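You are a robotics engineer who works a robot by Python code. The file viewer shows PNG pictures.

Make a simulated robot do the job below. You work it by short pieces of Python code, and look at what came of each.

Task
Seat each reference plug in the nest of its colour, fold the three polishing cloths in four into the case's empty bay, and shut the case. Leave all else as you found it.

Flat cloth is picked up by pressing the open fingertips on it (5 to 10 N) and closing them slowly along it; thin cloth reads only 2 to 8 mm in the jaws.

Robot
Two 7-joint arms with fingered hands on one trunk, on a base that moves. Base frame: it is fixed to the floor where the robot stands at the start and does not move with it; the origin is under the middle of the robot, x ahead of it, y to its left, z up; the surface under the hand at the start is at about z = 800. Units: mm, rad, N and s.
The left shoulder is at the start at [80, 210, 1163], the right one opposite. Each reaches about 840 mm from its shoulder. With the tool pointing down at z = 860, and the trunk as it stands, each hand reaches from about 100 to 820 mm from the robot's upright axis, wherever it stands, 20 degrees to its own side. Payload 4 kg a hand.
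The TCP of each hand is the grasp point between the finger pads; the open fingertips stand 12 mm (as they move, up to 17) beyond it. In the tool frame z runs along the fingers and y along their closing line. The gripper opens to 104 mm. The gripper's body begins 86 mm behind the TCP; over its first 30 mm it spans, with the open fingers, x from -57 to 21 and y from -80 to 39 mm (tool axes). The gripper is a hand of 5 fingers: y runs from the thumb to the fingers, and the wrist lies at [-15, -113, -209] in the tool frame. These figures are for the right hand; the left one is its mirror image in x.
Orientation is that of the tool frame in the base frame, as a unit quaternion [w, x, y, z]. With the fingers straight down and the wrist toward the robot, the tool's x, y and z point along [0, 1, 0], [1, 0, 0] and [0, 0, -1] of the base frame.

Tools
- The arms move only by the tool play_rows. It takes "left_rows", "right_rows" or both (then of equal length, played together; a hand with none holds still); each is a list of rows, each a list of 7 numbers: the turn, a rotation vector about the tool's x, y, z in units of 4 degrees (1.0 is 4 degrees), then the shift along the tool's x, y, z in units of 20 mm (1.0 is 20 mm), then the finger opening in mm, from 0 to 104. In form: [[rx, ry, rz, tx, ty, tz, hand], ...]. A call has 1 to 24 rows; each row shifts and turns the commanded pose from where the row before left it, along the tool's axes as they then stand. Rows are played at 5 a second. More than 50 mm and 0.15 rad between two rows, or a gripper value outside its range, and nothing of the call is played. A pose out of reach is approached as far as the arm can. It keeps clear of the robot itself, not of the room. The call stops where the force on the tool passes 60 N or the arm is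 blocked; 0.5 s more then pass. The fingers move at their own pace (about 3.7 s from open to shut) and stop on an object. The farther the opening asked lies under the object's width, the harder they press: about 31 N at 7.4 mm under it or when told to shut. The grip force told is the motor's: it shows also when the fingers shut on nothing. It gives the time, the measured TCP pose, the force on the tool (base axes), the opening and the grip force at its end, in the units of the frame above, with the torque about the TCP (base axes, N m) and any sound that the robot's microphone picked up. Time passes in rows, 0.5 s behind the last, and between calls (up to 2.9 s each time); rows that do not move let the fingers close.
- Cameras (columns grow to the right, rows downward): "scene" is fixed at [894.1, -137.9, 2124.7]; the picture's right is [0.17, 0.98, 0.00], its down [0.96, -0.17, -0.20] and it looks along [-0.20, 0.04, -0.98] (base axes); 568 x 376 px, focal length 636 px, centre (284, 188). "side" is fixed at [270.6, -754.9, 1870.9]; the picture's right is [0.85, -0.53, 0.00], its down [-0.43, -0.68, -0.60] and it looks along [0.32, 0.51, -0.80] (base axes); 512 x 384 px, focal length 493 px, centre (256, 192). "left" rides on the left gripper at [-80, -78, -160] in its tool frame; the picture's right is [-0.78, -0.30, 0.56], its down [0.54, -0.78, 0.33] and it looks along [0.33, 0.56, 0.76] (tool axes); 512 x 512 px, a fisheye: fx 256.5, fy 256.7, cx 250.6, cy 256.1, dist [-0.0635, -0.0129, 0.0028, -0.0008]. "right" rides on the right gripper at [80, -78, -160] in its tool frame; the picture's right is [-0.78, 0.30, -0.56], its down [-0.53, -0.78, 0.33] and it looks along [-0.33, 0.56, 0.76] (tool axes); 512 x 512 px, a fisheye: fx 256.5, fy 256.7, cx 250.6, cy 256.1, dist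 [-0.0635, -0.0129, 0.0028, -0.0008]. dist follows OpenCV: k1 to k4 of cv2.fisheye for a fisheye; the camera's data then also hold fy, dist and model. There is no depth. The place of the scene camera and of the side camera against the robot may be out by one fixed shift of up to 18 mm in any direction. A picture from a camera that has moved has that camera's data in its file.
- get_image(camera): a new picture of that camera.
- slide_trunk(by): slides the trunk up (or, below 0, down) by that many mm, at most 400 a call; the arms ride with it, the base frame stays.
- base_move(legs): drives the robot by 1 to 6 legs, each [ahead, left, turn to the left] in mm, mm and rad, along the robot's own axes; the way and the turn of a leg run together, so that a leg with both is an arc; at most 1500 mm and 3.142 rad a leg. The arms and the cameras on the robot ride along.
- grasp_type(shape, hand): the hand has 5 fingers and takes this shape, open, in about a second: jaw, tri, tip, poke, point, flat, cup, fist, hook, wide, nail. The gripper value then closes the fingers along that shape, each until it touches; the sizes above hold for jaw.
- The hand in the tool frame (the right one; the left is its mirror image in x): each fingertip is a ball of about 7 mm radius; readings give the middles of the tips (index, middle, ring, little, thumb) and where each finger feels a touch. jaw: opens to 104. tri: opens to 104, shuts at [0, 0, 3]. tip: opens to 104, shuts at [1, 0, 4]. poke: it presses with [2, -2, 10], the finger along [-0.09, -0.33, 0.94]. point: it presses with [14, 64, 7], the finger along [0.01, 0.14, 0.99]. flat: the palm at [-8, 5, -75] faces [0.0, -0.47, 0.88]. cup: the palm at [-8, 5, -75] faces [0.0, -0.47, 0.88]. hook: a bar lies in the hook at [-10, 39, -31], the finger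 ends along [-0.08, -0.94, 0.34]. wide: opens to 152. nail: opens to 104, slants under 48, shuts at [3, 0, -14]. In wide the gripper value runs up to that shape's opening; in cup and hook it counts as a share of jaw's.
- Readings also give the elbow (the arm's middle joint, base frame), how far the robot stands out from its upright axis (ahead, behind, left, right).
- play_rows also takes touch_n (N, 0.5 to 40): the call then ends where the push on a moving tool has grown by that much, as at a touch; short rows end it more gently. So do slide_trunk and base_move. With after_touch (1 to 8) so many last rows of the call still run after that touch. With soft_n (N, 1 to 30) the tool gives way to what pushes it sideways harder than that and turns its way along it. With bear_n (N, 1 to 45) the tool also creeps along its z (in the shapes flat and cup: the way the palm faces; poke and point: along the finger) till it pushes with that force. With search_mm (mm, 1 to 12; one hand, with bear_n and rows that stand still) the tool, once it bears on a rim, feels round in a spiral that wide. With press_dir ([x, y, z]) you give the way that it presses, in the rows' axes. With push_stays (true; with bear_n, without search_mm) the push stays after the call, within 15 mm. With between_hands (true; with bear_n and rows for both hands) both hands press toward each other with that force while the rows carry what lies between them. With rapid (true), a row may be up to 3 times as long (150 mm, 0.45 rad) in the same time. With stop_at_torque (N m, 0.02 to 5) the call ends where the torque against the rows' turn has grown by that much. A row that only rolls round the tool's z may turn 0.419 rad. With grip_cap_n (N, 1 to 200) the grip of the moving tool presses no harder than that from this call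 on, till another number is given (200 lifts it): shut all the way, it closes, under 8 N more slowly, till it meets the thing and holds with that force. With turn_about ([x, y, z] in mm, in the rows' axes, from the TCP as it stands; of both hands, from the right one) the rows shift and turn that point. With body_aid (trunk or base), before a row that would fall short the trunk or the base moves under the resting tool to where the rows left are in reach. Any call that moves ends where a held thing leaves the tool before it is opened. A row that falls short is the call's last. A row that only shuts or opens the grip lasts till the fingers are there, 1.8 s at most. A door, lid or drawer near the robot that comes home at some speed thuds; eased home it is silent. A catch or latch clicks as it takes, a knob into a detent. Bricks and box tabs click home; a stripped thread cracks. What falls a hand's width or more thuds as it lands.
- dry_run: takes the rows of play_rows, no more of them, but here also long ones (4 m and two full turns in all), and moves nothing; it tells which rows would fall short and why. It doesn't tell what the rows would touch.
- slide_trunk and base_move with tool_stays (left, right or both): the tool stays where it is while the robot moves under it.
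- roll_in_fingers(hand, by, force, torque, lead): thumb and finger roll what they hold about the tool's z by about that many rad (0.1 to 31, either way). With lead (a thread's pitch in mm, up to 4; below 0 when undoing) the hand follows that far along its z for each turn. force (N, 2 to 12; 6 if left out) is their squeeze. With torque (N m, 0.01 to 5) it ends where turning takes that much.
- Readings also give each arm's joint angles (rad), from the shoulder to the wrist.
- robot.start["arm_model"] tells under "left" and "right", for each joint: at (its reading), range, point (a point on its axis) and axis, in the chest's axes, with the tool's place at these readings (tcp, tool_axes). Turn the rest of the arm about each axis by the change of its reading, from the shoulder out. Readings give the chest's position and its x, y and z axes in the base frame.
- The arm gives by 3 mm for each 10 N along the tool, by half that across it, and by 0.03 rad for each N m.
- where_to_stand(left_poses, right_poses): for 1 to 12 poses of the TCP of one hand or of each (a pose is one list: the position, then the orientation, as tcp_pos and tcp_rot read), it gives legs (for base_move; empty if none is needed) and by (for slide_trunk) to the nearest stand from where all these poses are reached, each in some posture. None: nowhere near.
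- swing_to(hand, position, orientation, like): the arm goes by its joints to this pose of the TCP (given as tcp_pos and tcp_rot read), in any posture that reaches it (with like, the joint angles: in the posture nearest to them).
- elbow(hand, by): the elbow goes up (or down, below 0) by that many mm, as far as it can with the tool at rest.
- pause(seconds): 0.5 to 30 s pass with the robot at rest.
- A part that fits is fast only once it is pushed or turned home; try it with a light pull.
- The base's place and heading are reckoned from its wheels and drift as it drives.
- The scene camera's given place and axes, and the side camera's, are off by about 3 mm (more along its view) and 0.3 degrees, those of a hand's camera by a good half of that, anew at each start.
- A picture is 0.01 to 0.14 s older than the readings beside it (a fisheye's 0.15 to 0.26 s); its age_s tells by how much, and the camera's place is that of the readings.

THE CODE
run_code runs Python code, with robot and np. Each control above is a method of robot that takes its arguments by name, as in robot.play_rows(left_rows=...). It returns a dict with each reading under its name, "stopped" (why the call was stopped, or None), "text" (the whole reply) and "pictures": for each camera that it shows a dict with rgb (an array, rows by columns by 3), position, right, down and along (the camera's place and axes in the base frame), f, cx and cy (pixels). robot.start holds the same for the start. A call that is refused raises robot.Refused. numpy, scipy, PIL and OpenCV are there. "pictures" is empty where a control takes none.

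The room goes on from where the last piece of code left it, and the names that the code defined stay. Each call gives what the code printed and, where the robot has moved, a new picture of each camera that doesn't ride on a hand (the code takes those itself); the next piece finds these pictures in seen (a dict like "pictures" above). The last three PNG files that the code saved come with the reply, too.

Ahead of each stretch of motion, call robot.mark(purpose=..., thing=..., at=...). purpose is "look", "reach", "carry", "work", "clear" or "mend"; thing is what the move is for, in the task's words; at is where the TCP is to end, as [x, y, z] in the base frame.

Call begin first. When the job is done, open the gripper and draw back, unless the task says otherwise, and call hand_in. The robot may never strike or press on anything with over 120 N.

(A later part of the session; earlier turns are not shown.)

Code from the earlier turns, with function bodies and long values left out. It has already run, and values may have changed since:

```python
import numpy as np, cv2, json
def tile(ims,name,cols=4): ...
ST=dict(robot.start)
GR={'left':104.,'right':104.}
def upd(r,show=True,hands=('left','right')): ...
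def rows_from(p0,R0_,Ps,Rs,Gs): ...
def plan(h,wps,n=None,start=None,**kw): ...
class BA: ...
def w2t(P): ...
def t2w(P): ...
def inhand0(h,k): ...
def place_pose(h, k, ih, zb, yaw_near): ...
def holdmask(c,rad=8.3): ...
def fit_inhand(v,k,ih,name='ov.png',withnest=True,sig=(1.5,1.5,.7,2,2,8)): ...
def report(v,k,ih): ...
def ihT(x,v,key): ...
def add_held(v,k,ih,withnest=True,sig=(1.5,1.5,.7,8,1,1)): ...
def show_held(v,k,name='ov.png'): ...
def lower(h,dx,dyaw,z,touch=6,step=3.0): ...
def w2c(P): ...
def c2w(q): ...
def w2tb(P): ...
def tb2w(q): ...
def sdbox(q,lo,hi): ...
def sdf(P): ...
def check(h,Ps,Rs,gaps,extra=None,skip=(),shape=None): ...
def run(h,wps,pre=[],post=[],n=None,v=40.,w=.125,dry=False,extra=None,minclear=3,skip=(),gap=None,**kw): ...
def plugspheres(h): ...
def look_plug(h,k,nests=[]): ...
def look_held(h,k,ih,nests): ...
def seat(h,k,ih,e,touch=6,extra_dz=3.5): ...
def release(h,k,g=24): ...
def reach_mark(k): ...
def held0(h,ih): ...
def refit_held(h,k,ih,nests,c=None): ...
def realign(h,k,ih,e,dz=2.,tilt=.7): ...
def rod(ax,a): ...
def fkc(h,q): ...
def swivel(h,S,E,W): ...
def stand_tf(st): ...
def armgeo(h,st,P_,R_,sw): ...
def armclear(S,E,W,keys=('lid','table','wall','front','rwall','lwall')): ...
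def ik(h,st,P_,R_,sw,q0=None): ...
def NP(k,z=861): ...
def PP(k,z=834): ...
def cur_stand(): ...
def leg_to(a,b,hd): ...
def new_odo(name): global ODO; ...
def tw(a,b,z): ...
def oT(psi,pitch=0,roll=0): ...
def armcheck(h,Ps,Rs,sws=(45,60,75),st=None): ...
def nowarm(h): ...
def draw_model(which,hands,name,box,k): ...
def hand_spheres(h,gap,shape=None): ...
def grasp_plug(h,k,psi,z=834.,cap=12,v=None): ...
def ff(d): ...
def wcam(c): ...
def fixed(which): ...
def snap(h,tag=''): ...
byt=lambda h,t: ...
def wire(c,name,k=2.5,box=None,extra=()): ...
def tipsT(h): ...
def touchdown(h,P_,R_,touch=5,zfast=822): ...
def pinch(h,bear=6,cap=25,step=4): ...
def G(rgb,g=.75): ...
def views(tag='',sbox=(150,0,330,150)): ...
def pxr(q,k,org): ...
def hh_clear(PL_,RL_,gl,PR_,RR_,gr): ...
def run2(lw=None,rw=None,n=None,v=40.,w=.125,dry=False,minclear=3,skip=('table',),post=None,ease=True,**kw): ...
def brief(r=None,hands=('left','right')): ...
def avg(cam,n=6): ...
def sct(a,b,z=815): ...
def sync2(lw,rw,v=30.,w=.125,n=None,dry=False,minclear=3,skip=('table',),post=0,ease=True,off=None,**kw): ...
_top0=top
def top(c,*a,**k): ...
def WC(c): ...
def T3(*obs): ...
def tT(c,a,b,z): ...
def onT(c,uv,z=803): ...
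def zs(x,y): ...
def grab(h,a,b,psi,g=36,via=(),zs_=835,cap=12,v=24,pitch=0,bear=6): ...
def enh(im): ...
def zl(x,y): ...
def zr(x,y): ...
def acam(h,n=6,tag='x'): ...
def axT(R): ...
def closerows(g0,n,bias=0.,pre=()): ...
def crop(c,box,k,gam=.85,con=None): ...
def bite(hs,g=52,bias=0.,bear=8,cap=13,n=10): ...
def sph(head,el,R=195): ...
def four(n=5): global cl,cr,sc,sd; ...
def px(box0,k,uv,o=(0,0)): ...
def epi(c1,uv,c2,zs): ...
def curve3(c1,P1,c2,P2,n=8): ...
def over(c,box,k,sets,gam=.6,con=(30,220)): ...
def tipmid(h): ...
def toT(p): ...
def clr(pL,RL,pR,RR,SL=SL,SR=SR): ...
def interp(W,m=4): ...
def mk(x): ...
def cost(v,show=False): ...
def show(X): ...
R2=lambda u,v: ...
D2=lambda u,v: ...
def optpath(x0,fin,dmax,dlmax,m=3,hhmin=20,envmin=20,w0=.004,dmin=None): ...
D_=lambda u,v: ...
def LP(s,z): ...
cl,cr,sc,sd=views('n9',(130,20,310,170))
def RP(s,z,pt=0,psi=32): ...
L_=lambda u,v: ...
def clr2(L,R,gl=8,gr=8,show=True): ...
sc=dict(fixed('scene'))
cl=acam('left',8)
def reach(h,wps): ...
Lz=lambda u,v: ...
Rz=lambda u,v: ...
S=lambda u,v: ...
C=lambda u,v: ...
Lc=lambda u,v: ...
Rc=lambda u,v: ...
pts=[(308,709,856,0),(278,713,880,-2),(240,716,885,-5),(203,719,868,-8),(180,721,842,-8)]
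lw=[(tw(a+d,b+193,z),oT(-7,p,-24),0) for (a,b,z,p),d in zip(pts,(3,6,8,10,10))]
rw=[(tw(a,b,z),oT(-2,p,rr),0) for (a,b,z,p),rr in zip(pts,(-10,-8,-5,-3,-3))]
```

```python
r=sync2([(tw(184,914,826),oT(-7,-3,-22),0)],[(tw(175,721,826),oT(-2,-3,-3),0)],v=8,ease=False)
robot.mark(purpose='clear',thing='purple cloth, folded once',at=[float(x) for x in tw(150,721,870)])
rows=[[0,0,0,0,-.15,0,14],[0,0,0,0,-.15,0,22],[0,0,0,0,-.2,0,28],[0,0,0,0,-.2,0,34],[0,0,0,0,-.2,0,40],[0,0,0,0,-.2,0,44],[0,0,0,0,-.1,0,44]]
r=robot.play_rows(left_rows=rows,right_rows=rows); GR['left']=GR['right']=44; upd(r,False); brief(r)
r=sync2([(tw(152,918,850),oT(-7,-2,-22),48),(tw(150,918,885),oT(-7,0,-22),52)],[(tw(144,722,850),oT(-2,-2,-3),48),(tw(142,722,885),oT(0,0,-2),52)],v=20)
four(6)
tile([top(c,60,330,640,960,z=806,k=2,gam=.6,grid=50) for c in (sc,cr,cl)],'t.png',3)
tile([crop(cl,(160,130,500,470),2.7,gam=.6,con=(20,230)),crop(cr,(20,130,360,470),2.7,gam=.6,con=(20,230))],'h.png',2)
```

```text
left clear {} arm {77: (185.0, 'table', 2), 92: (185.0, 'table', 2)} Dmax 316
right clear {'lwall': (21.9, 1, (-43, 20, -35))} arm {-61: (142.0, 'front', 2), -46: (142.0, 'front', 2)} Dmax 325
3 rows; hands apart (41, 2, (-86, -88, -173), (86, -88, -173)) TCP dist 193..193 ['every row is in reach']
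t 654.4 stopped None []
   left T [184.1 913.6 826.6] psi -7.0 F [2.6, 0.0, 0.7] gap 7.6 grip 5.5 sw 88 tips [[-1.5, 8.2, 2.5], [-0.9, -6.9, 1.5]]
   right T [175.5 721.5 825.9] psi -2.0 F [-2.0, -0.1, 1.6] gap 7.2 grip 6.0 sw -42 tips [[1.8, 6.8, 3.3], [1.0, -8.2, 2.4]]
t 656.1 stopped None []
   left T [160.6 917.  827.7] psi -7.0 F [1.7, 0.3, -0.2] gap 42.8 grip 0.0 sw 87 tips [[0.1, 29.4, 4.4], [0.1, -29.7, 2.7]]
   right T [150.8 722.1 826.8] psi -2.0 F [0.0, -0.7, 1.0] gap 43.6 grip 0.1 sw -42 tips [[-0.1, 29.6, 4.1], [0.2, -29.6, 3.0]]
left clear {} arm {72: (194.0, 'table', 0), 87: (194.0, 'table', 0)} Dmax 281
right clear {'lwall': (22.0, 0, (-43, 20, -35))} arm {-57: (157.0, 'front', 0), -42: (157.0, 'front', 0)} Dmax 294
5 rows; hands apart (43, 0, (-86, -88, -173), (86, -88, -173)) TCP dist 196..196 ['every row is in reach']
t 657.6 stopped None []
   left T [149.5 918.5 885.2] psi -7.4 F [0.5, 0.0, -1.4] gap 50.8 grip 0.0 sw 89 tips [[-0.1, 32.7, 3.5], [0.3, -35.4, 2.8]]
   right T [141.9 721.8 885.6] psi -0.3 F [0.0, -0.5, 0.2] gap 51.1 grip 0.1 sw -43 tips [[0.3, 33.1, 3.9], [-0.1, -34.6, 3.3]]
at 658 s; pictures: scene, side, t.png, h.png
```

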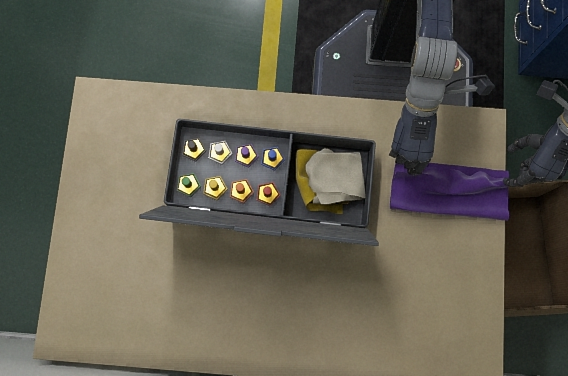

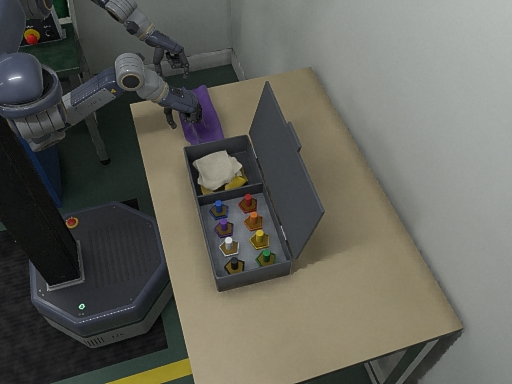

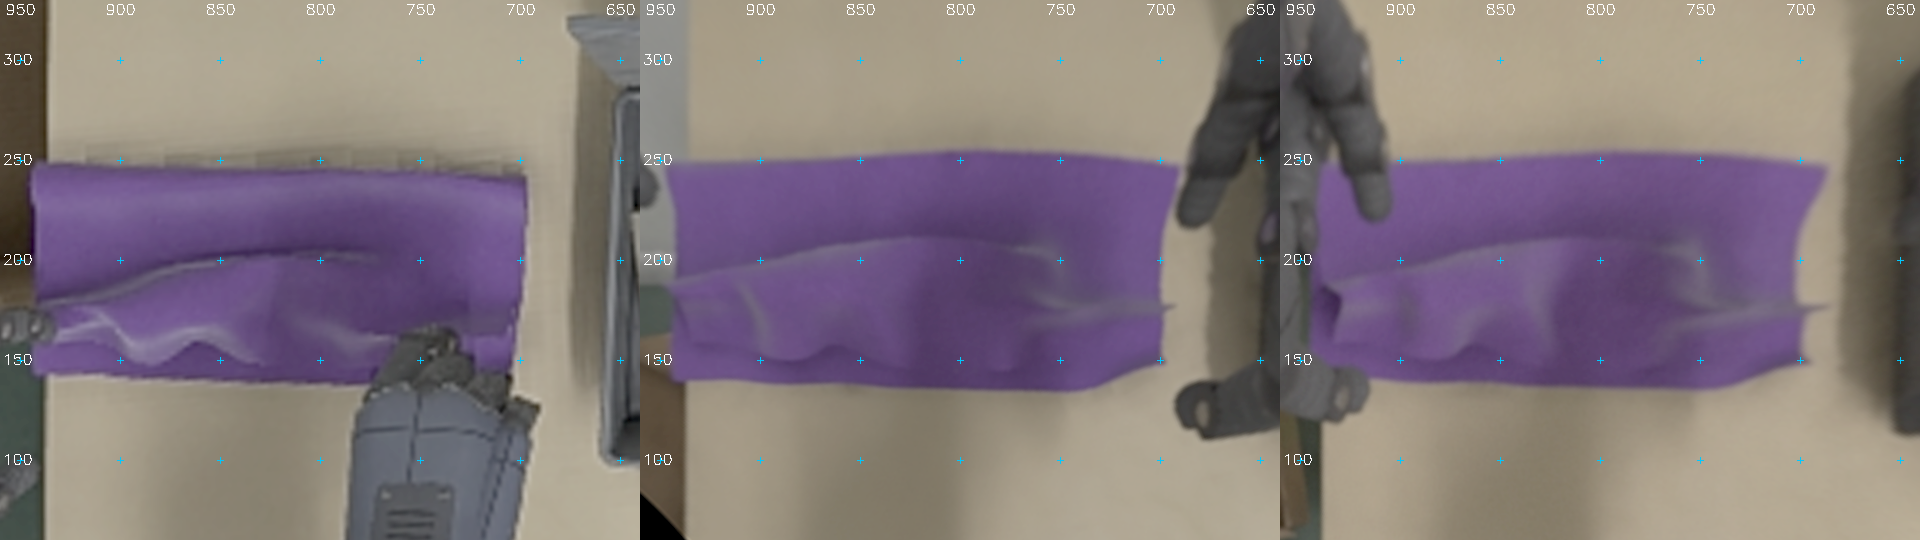

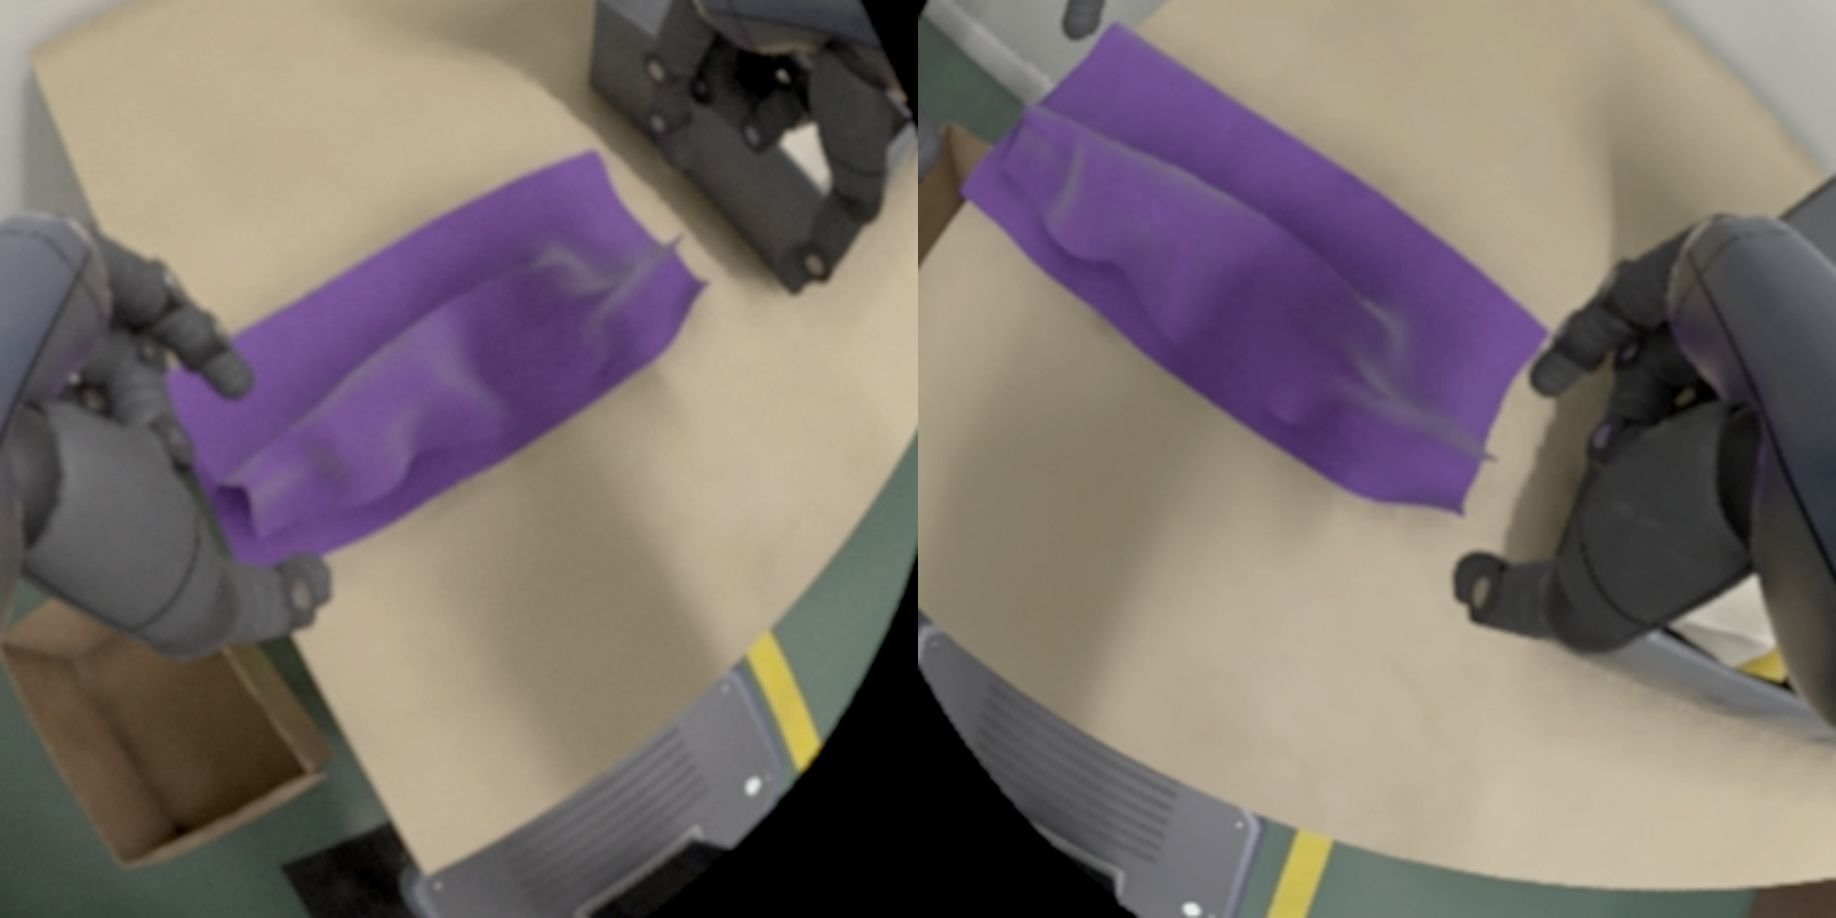

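```python
four(1)
import inspect
```

```text
at 658 s; pictures: none, as the robot has not moved
```

```python
tile([crop(cl,(0,0,512,512),1.8),crop(cr,(0,0,512,512),1.8)],'a.png',2)
tile([crop(sc,(0,0,568,376),1.7),crop(sd,(0,0,512,384),1.7)],'b.png',2)
im=top(sc,80,320,460,970,z=805,k=3.5,grid=50); print(type(im))
im.save('c.png')
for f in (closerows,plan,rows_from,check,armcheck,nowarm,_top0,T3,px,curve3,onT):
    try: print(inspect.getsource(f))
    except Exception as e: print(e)
```

```text
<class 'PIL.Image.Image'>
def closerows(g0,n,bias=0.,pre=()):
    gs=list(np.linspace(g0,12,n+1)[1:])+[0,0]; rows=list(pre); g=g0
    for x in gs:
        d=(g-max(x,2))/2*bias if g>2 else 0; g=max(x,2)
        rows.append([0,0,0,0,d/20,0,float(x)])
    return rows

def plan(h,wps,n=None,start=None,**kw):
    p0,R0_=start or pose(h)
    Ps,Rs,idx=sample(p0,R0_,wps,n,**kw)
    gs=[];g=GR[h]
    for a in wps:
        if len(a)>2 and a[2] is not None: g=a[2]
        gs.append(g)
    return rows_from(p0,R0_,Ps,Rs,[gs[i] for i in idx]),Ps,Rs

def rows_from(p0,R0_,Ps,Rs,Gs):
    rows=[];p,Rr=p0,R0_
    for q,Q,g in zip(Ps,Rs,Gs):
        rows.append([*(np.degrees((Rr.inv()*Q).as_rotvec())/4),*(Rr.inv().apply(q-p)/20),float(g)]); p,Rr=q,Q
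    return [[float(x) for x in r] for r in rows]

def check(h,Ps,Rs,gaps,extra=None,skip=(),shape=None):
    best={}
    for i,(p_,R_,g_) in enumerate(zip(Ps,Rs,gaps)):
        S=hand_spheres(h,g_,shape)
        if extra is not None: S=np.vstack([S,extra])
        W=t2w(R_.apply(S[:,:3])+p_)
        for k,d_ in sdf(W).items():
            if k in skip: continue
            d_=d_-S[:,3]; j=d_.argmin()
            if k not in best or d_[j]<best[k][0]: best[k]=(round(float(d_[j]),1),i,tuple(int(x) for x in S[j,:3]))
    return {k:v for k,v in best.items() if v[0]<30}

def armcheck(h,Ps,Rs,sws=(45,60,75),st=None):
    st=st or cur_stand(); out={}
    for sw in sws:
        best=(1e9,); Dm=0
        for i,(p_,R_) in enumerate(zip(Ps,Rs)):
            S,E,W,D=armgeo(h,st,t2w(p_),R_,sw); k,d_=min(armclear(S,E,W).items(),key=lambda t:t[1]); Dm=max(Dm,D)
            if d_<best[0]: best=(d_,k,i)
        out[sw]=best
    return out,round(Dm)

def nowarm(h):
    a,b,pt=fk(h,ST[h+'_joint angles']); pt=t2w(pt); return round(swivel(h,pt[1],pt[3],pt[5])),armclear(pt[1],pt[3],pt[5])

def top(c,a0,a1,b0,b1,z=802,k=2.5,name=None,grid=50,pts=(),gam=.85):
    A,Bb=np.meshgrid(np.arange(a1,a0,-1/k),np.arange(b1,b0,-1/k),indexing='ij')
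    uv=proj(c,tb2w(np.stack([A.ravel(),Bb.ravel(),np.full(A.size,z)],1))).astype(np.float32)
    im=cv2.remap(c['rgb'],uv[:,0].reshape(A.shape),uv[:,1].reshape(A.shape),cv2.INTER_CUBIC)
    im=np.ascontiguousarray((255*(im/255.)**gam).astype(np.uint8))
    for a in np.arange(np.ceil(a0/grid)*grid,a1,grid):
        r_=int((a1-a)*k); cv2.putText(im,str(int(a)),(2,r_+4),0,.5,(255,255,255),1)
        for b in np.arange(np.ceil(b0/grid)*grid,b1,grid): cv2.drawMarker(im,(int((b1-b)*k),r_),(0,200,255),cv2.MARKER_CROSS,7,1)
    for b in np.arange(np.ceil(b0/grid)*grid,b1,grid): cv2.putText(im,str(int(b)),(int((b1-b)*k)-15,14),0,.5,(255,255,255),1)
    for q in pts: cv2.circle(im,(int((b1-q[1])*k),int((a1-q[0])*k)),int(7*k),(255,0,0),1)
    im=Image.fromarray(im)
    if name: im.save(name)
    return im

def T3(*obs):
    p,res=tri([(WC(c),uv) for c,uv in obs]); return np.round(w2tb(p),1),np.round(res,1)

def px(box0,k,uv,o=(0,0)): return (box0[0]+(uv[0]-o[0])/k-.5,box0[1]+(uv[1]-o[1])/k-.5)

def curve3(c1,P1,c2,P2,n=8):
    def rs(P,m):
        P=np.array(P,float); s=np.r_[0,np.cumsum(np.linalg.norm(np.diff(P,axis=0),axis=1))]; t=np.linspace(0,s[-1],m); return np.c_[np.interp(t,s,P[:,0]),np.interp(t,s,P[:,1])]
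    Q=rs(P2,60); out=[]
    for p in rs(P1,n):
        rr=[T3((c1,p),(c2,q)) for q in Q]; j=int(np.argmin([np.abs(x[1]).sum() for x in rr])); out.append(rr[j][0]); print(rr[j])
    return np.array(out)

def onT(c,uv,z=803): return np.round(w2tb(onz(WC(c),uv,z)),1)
at 658 s; pictures: a.png, b.png, c.png
```

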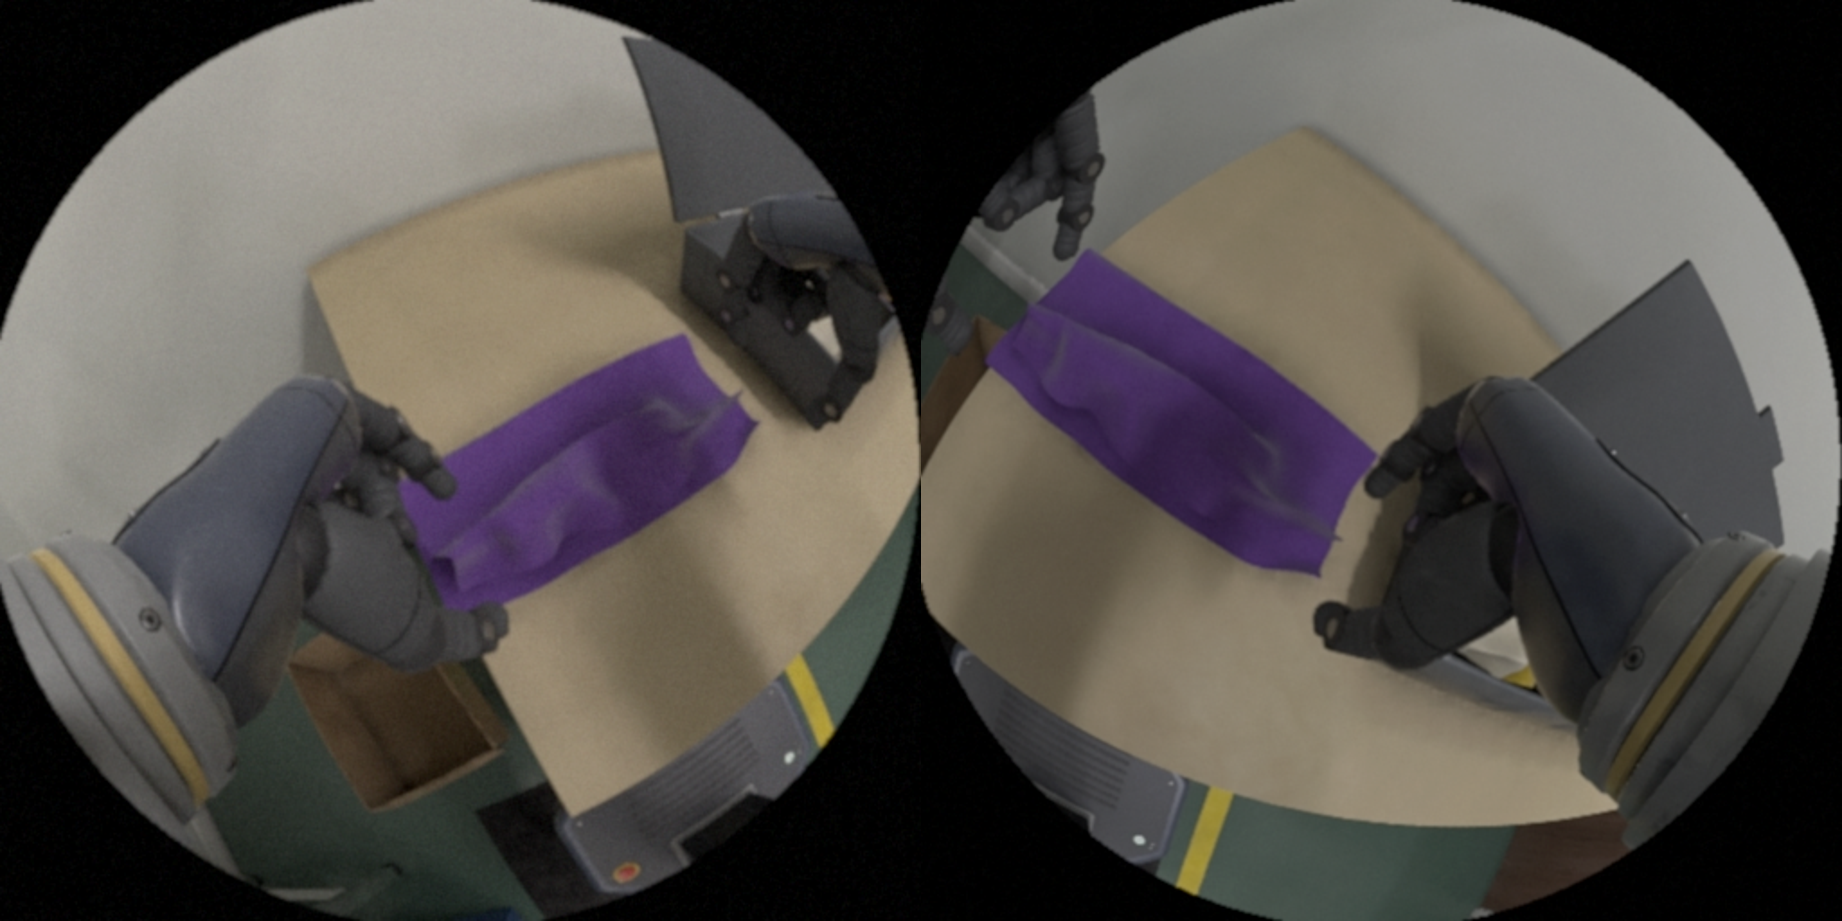

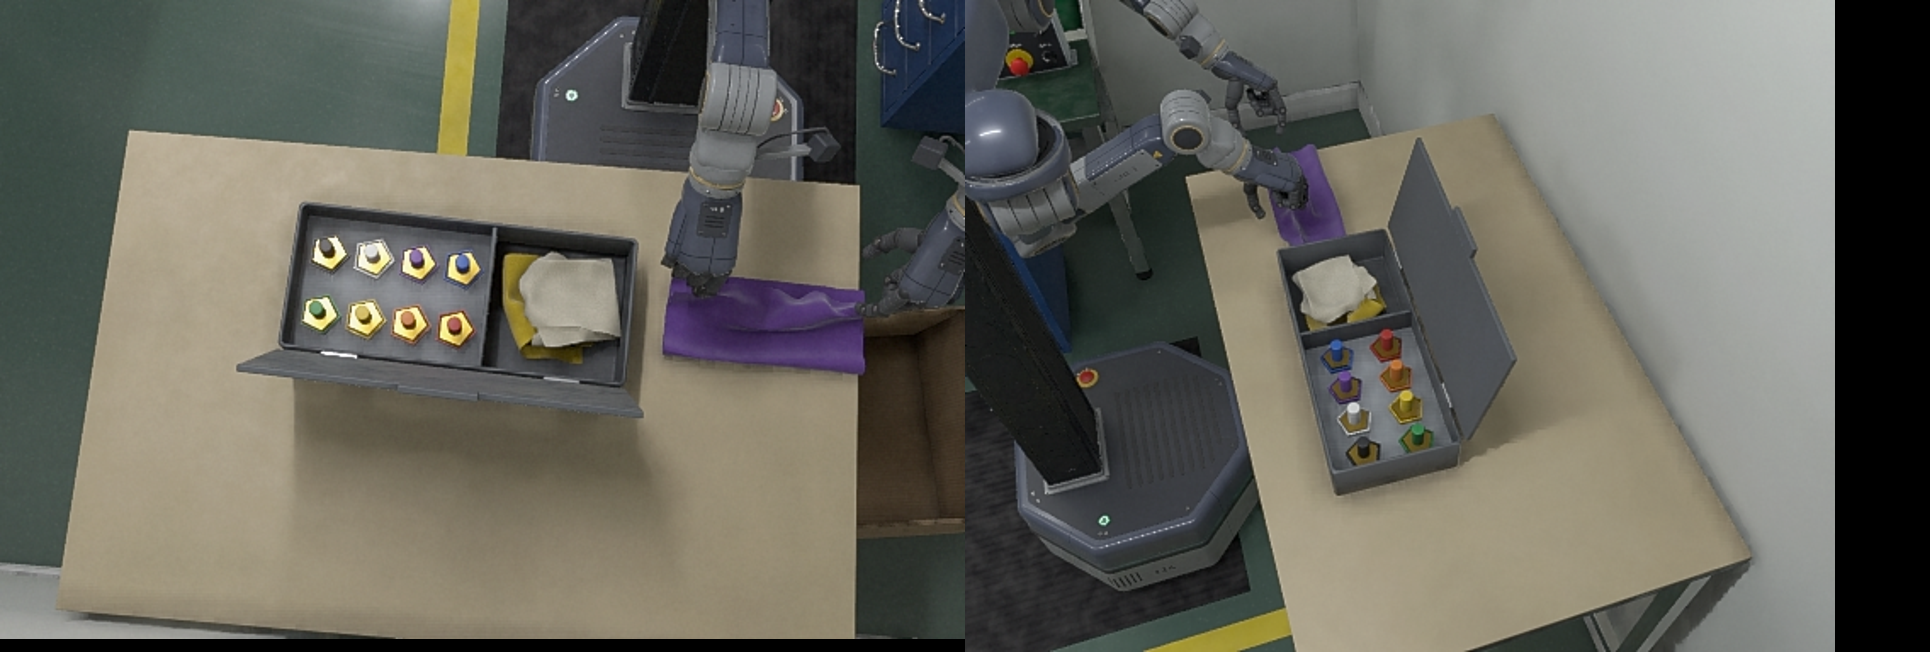

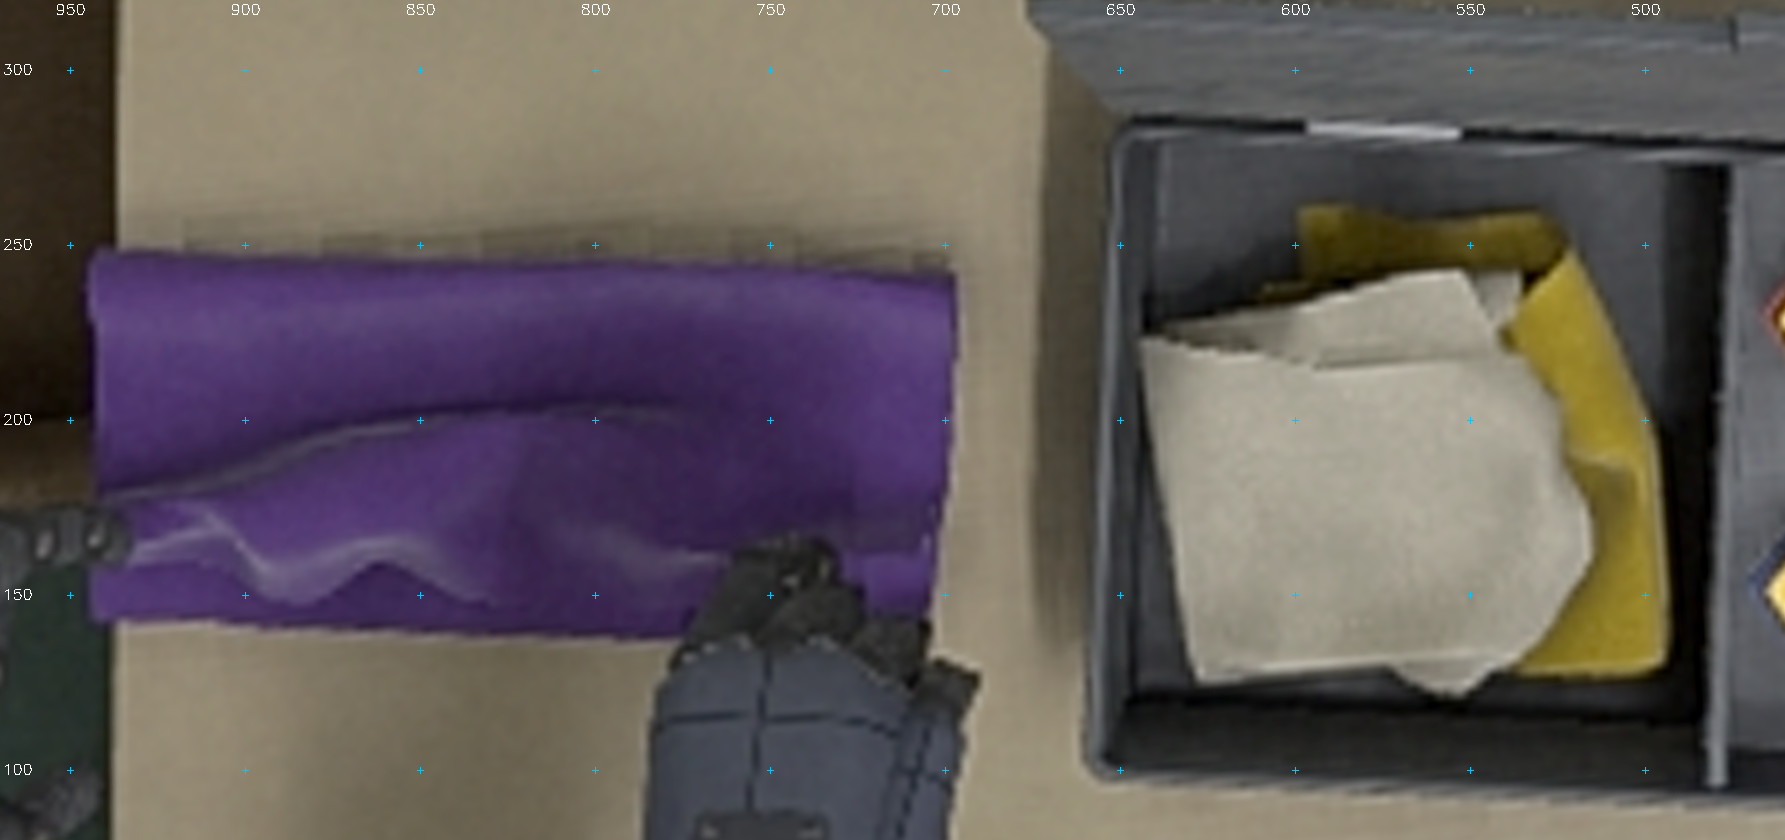

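```python
bL=(205,170,435,350); bR=(20,125,250,335)
tile([crop(cl,bL,8,gam=.6,con=(50,190))],'a.png',1)
tile([crop(cr,bR,8,gam=.6,con=(50,190))],'b.png',1)
tile([crop(sd,(165,75,235,155),12,gam=.6,con=(40,200))],'c.png',1)
```

```text
at 658 s; pictures: a.png, b.png, c.png
```

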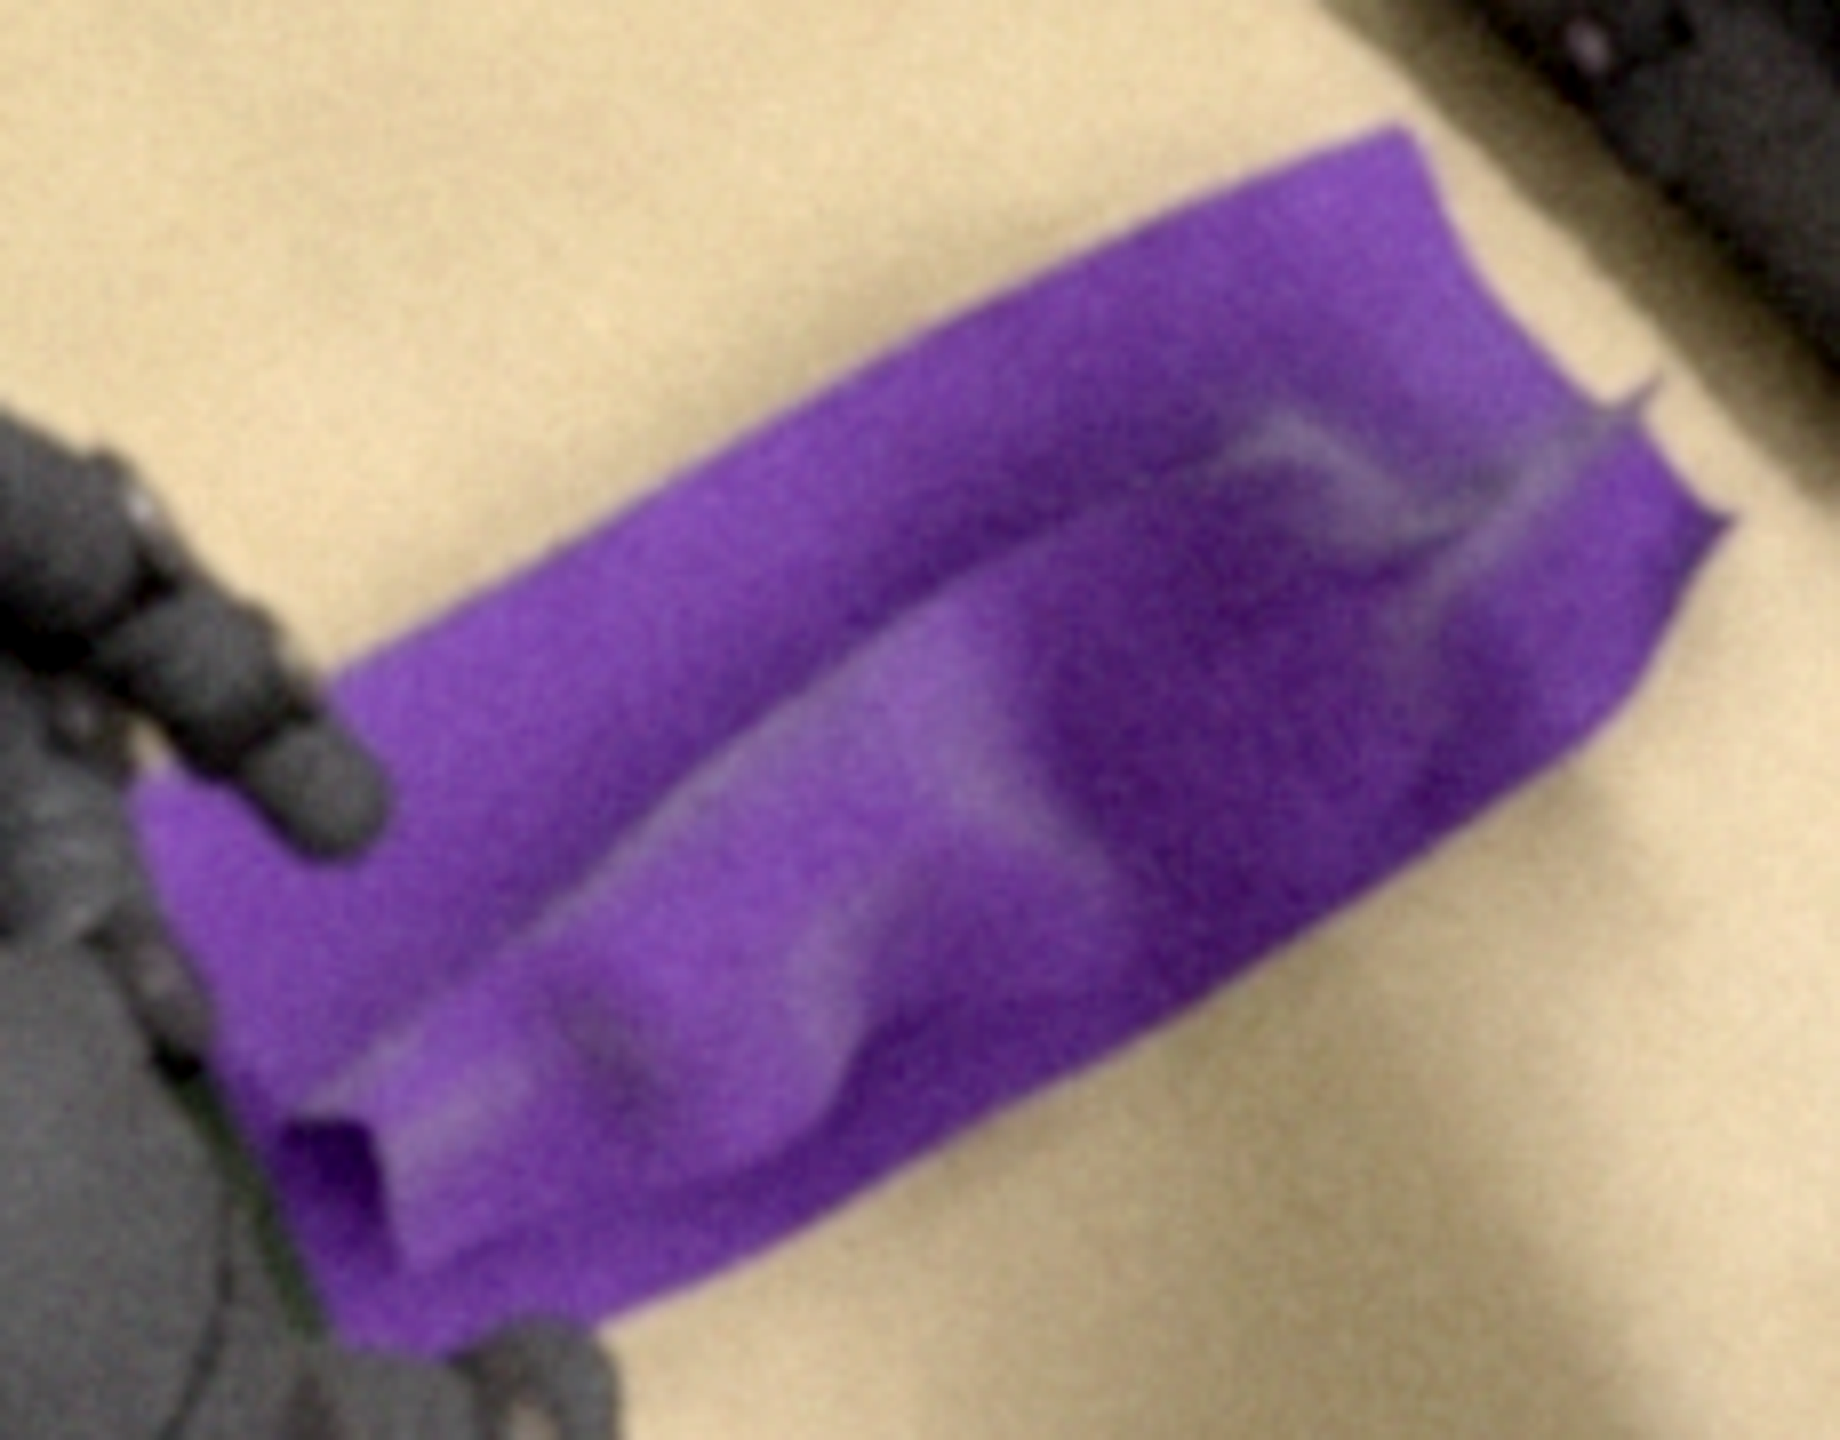

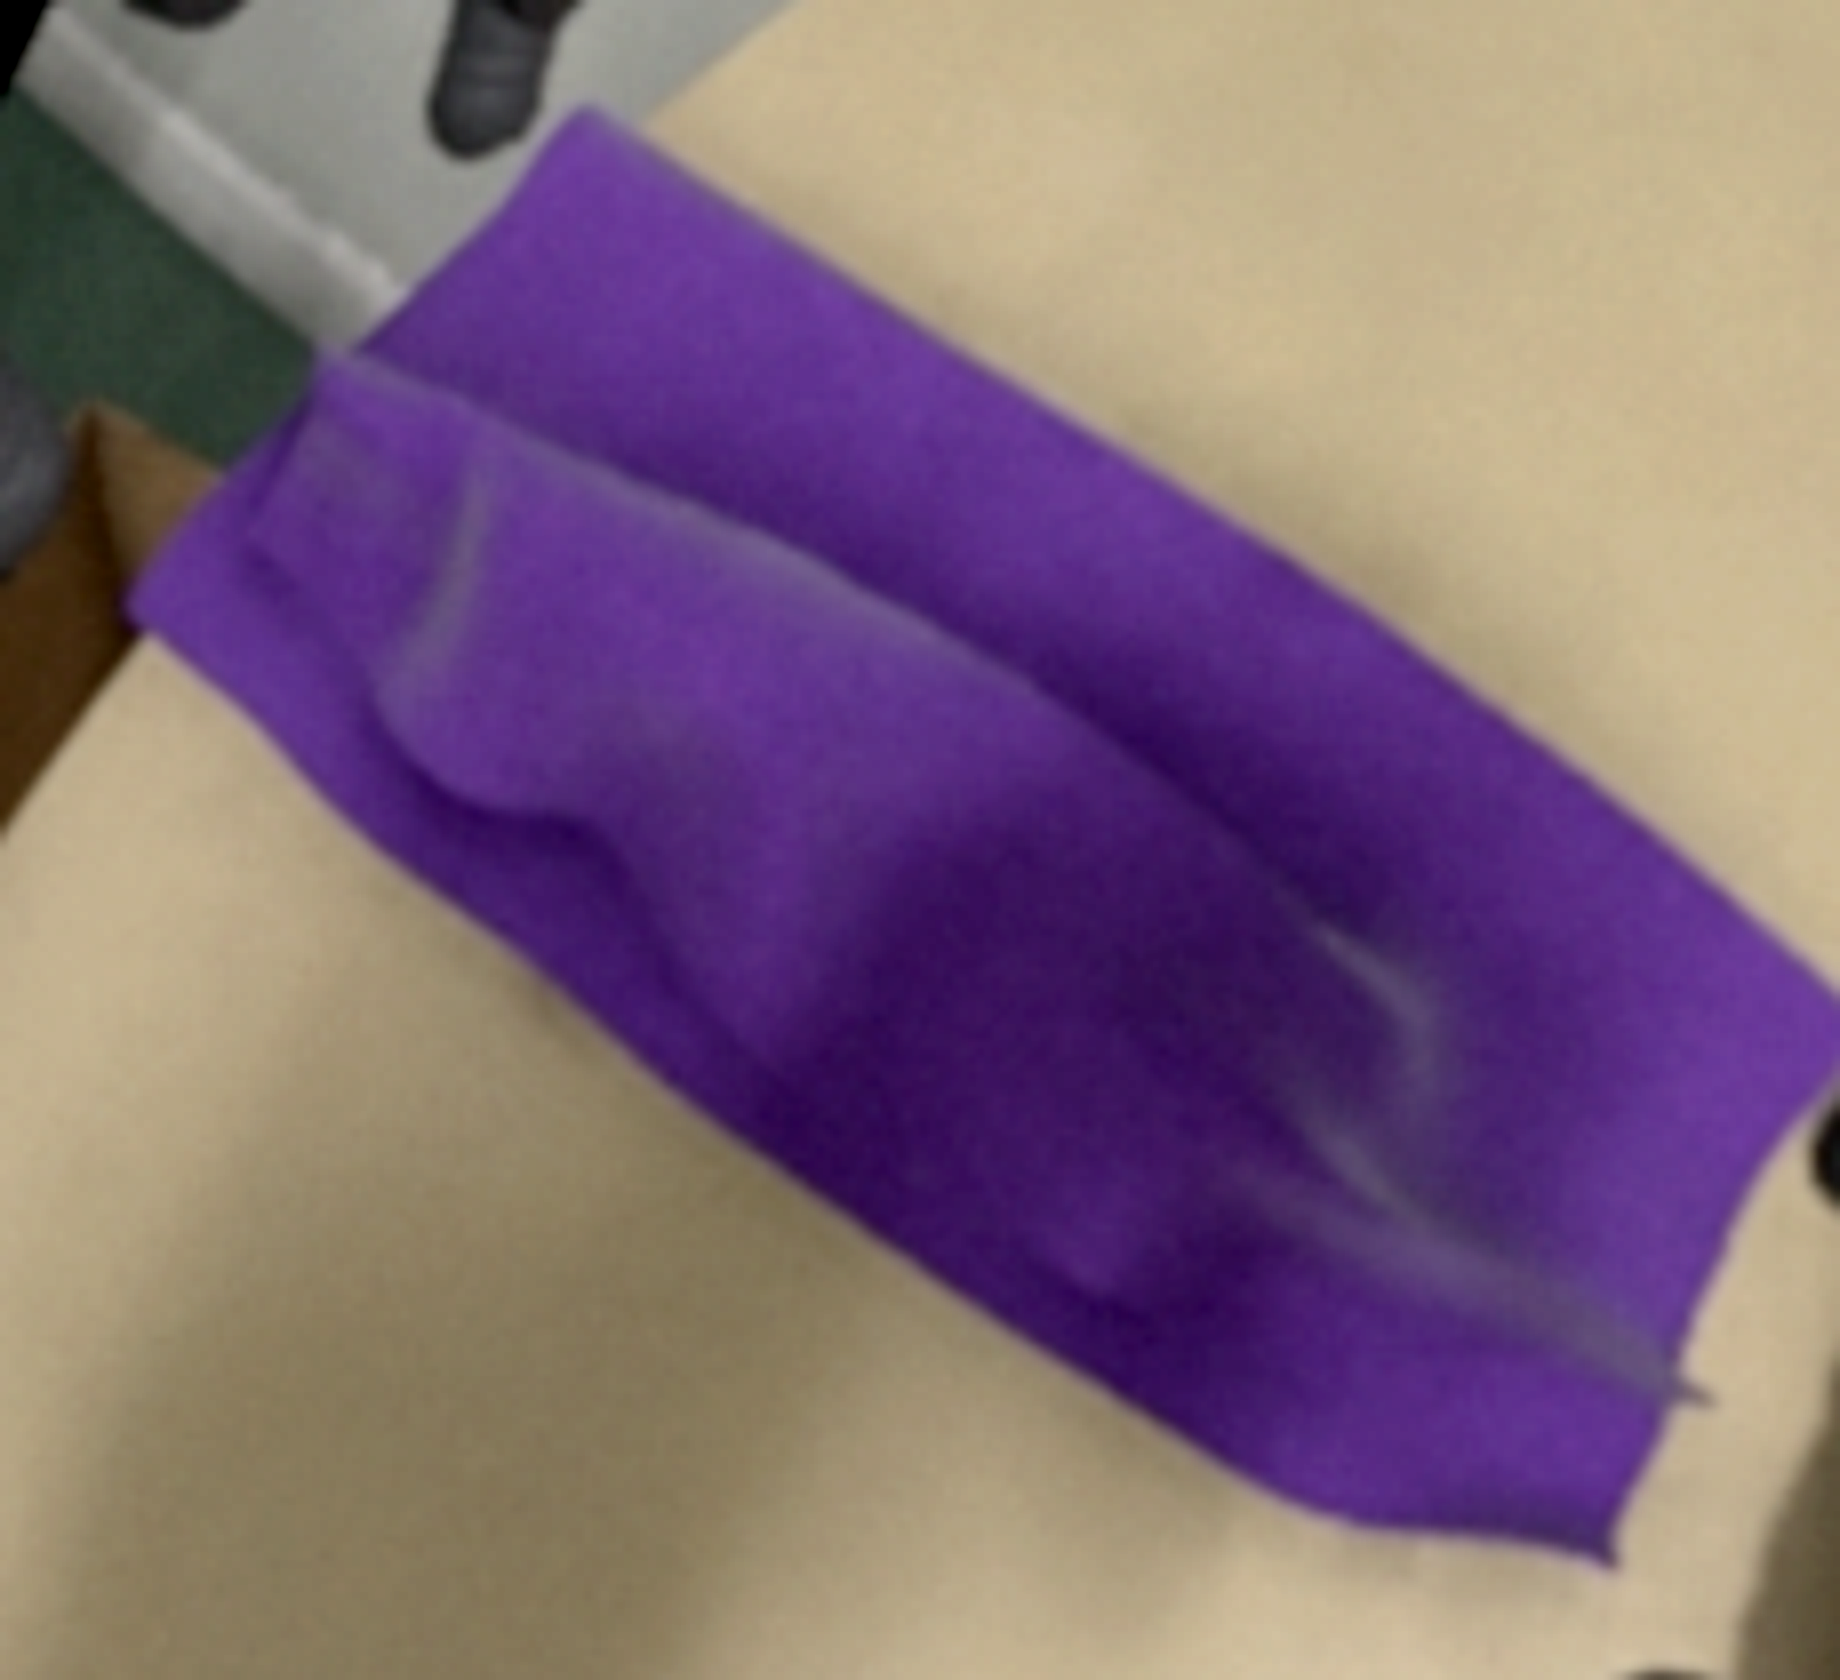

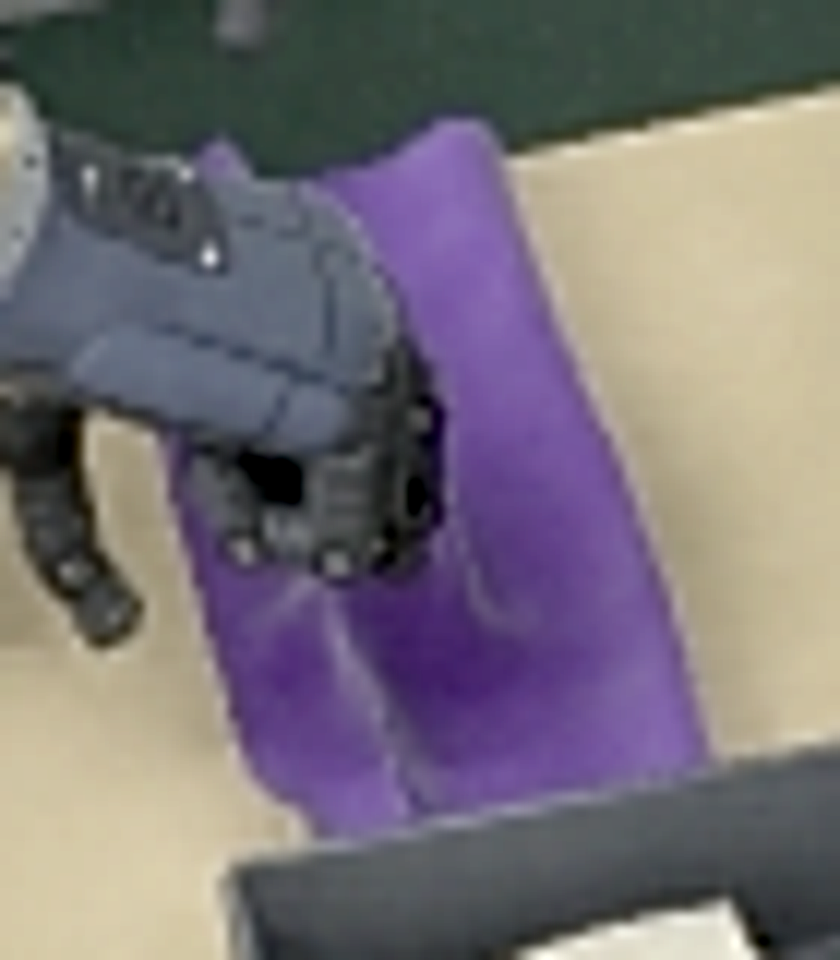

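```python
print(ST['right_joint angles'],ST['left_joint angles'])
print({k:ST[k] for k in ST if 'elbow' in k}, nowarm('right'), nowarm('left'))
for h in('left','right'):
    print(h,[ (np.round(j['range'],2).tolist()) for j in robot.start['arm_model'][h]['joints']] if 'joints' in robot.start['arm_model'][h] else robot.start['arm_model'][h].keys())
wR=[(tw(222,790,850),oT(60),90),(tw(222,820,821),oT(91),90),(tw(125,820,821),oT(91),90),(tw(160,820,850),oT(91),60),(tw(185,820,820),oT(91),60)]
rows,Pq,Rq=plan('right',wR,v=48,w=.14,ease=False); d=robot.dry_run(right_rows=rows[:24]); print(len(rows)); print(d['text']); print([k for k in d])
wL=[(tw(222,850,850),oT(-60),90),(tw(222,820,821),oT(-89),90),(tw(125,820,821),oT(-89),90),(tw(160,820,850),oT(-89),60),(tw(185,820,820),oT(-89),60)]
rows,Pq,Rq=plan('left',wL,v=48,w=.14,ease=False); d=robot.dry_run(left_rows=rows[:24]); print(len(rows)); print(d['text'])
```

```text
[-1.745, 0.717, 1.414, 2.122, -0.801, -1.428, -0.103] [1.293, 1.372, -1.916, 2.176, 0.848, -0.733, 1.126]
{'left_elbow': [519.0, 781.0, 1112.0], 'right_elbow': [282.0, 303.0, 937.0]} (-43, {'lid': 278.0, 'table': 197.0, 'wall': 528.0, 'front': 201.0, 'rwall': 460.0, 'lwall': 201.0}) (89, {'lid': 432.0, 'table': 237.0, 'wall': 509.0, 'front': 382.0, 'rwall': 753.0, 'lwall': 382.0})
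left dict_keys(['at', 'range', 'point', 'axis', 'slides', 'tcp', 'tool_axes'])
right dict_keys(['at', 'range', 'point', 'axis', 'slides', 'tcp', 'tool_axes'])
16
every row is in reach
right fingertips at the last pose, as now bent (base frame): [[704.0, 300.0, 817.0], [705.0, 262.0, 868.0], [719.0, 255.0, 876.0], [730.0, 252.0, 883.0], [689.0, 234.0, 817.0]]
['stopped', 'text', 'every row is in reach', 'right fingertips at the last pose, as now bent (base frame)', 'pictures']
15
every row is in reach
left fingertips at the last pose, as now bent (base frame): [[689.0, 234.0, 815.0], [706.0, 268.0, 866.0], [723.0, 268.0, 875.0], [734.0, 266.0, 881.0], [704.0, 300.0, 816.0]]
at 658 s; pictures: scene, side
```

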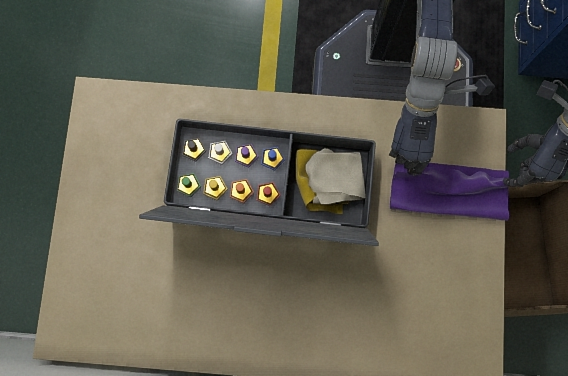

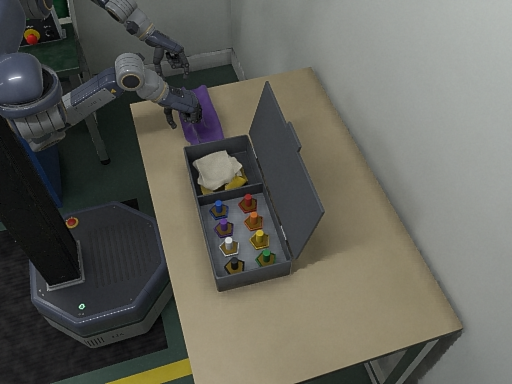

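```python
four(6)
tile([crop(cl,bL,8,gam=.6,con=(50,190))],'a.png',1)
tile([crop(cr,bR,8,gam=.6,con=(50,190))],'b.png',1)
L_=lambda u,v:(cl,px(bL,8,(u,v))); R_c=lambda u,v:(cr,px(bR,8,(u,v)))
for n,a,b in[('Lend crest',(365,1125),(325,360)),('Lend hem',(400,1270),(240,545)),('R spike',(1660,385),(1715,1400)),('R corner',(1735,520),(1615,1565)),('hem bump',(880,1025),(600,820)),('hem low',(760,1160),(420,770)),('crest jog',(1290,420),(1410,1000)),('Lspine',(130,790),(590,105)),('hem mid',(1130,960),(780,1050)),('jog2',(1420,600),(1260,1190))]:
    print(n,T3(L_(*a),R_c(*b)))
```

```text
Lend crest (array([169.6, 927.5, 836.9]), array([-0.5, -1.2, -1. ,  0.9]))
Lend hem (array([159.6, 934.3, 804.7]), array([ 0.5,  1.2,  1. , -0.9]))
R spike (array([171.7, 698.5, 818.1]), array([-0.2, -0.4, -0.2,  0.3]))
R corner (array([147.7, 699.6, 809.6]), array([ 0. ,  0.1,  0. , -0. ]))
hem bump (array([159. , 862.9, 805.2]), array([-0.2, -0.5, -0.3,  0.3]))
hem low (array([148.7, 886.5, 809.7]), array([ 0.1,  0.3,  0.2, -0.2]))
crest jog (array([200.8, 758.4, 814.5]), array([ 0.4,  1. ,  0.6, -0.7]))
Lspine (array([237. , 937.2, 821.7]), array([ 0.1,  0.2,  0.1, -0.1]))
hem mid (array([150.8, 826.3, 797.7]), array([-0.3, -0.7, -0.4,  0.5]))
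jog2 (array([162.9, 765.8, 820.6]), array([ 0.2,  0.4,  0.3, -0.3]))
at 658 s; pictures: a.png, b.png
```

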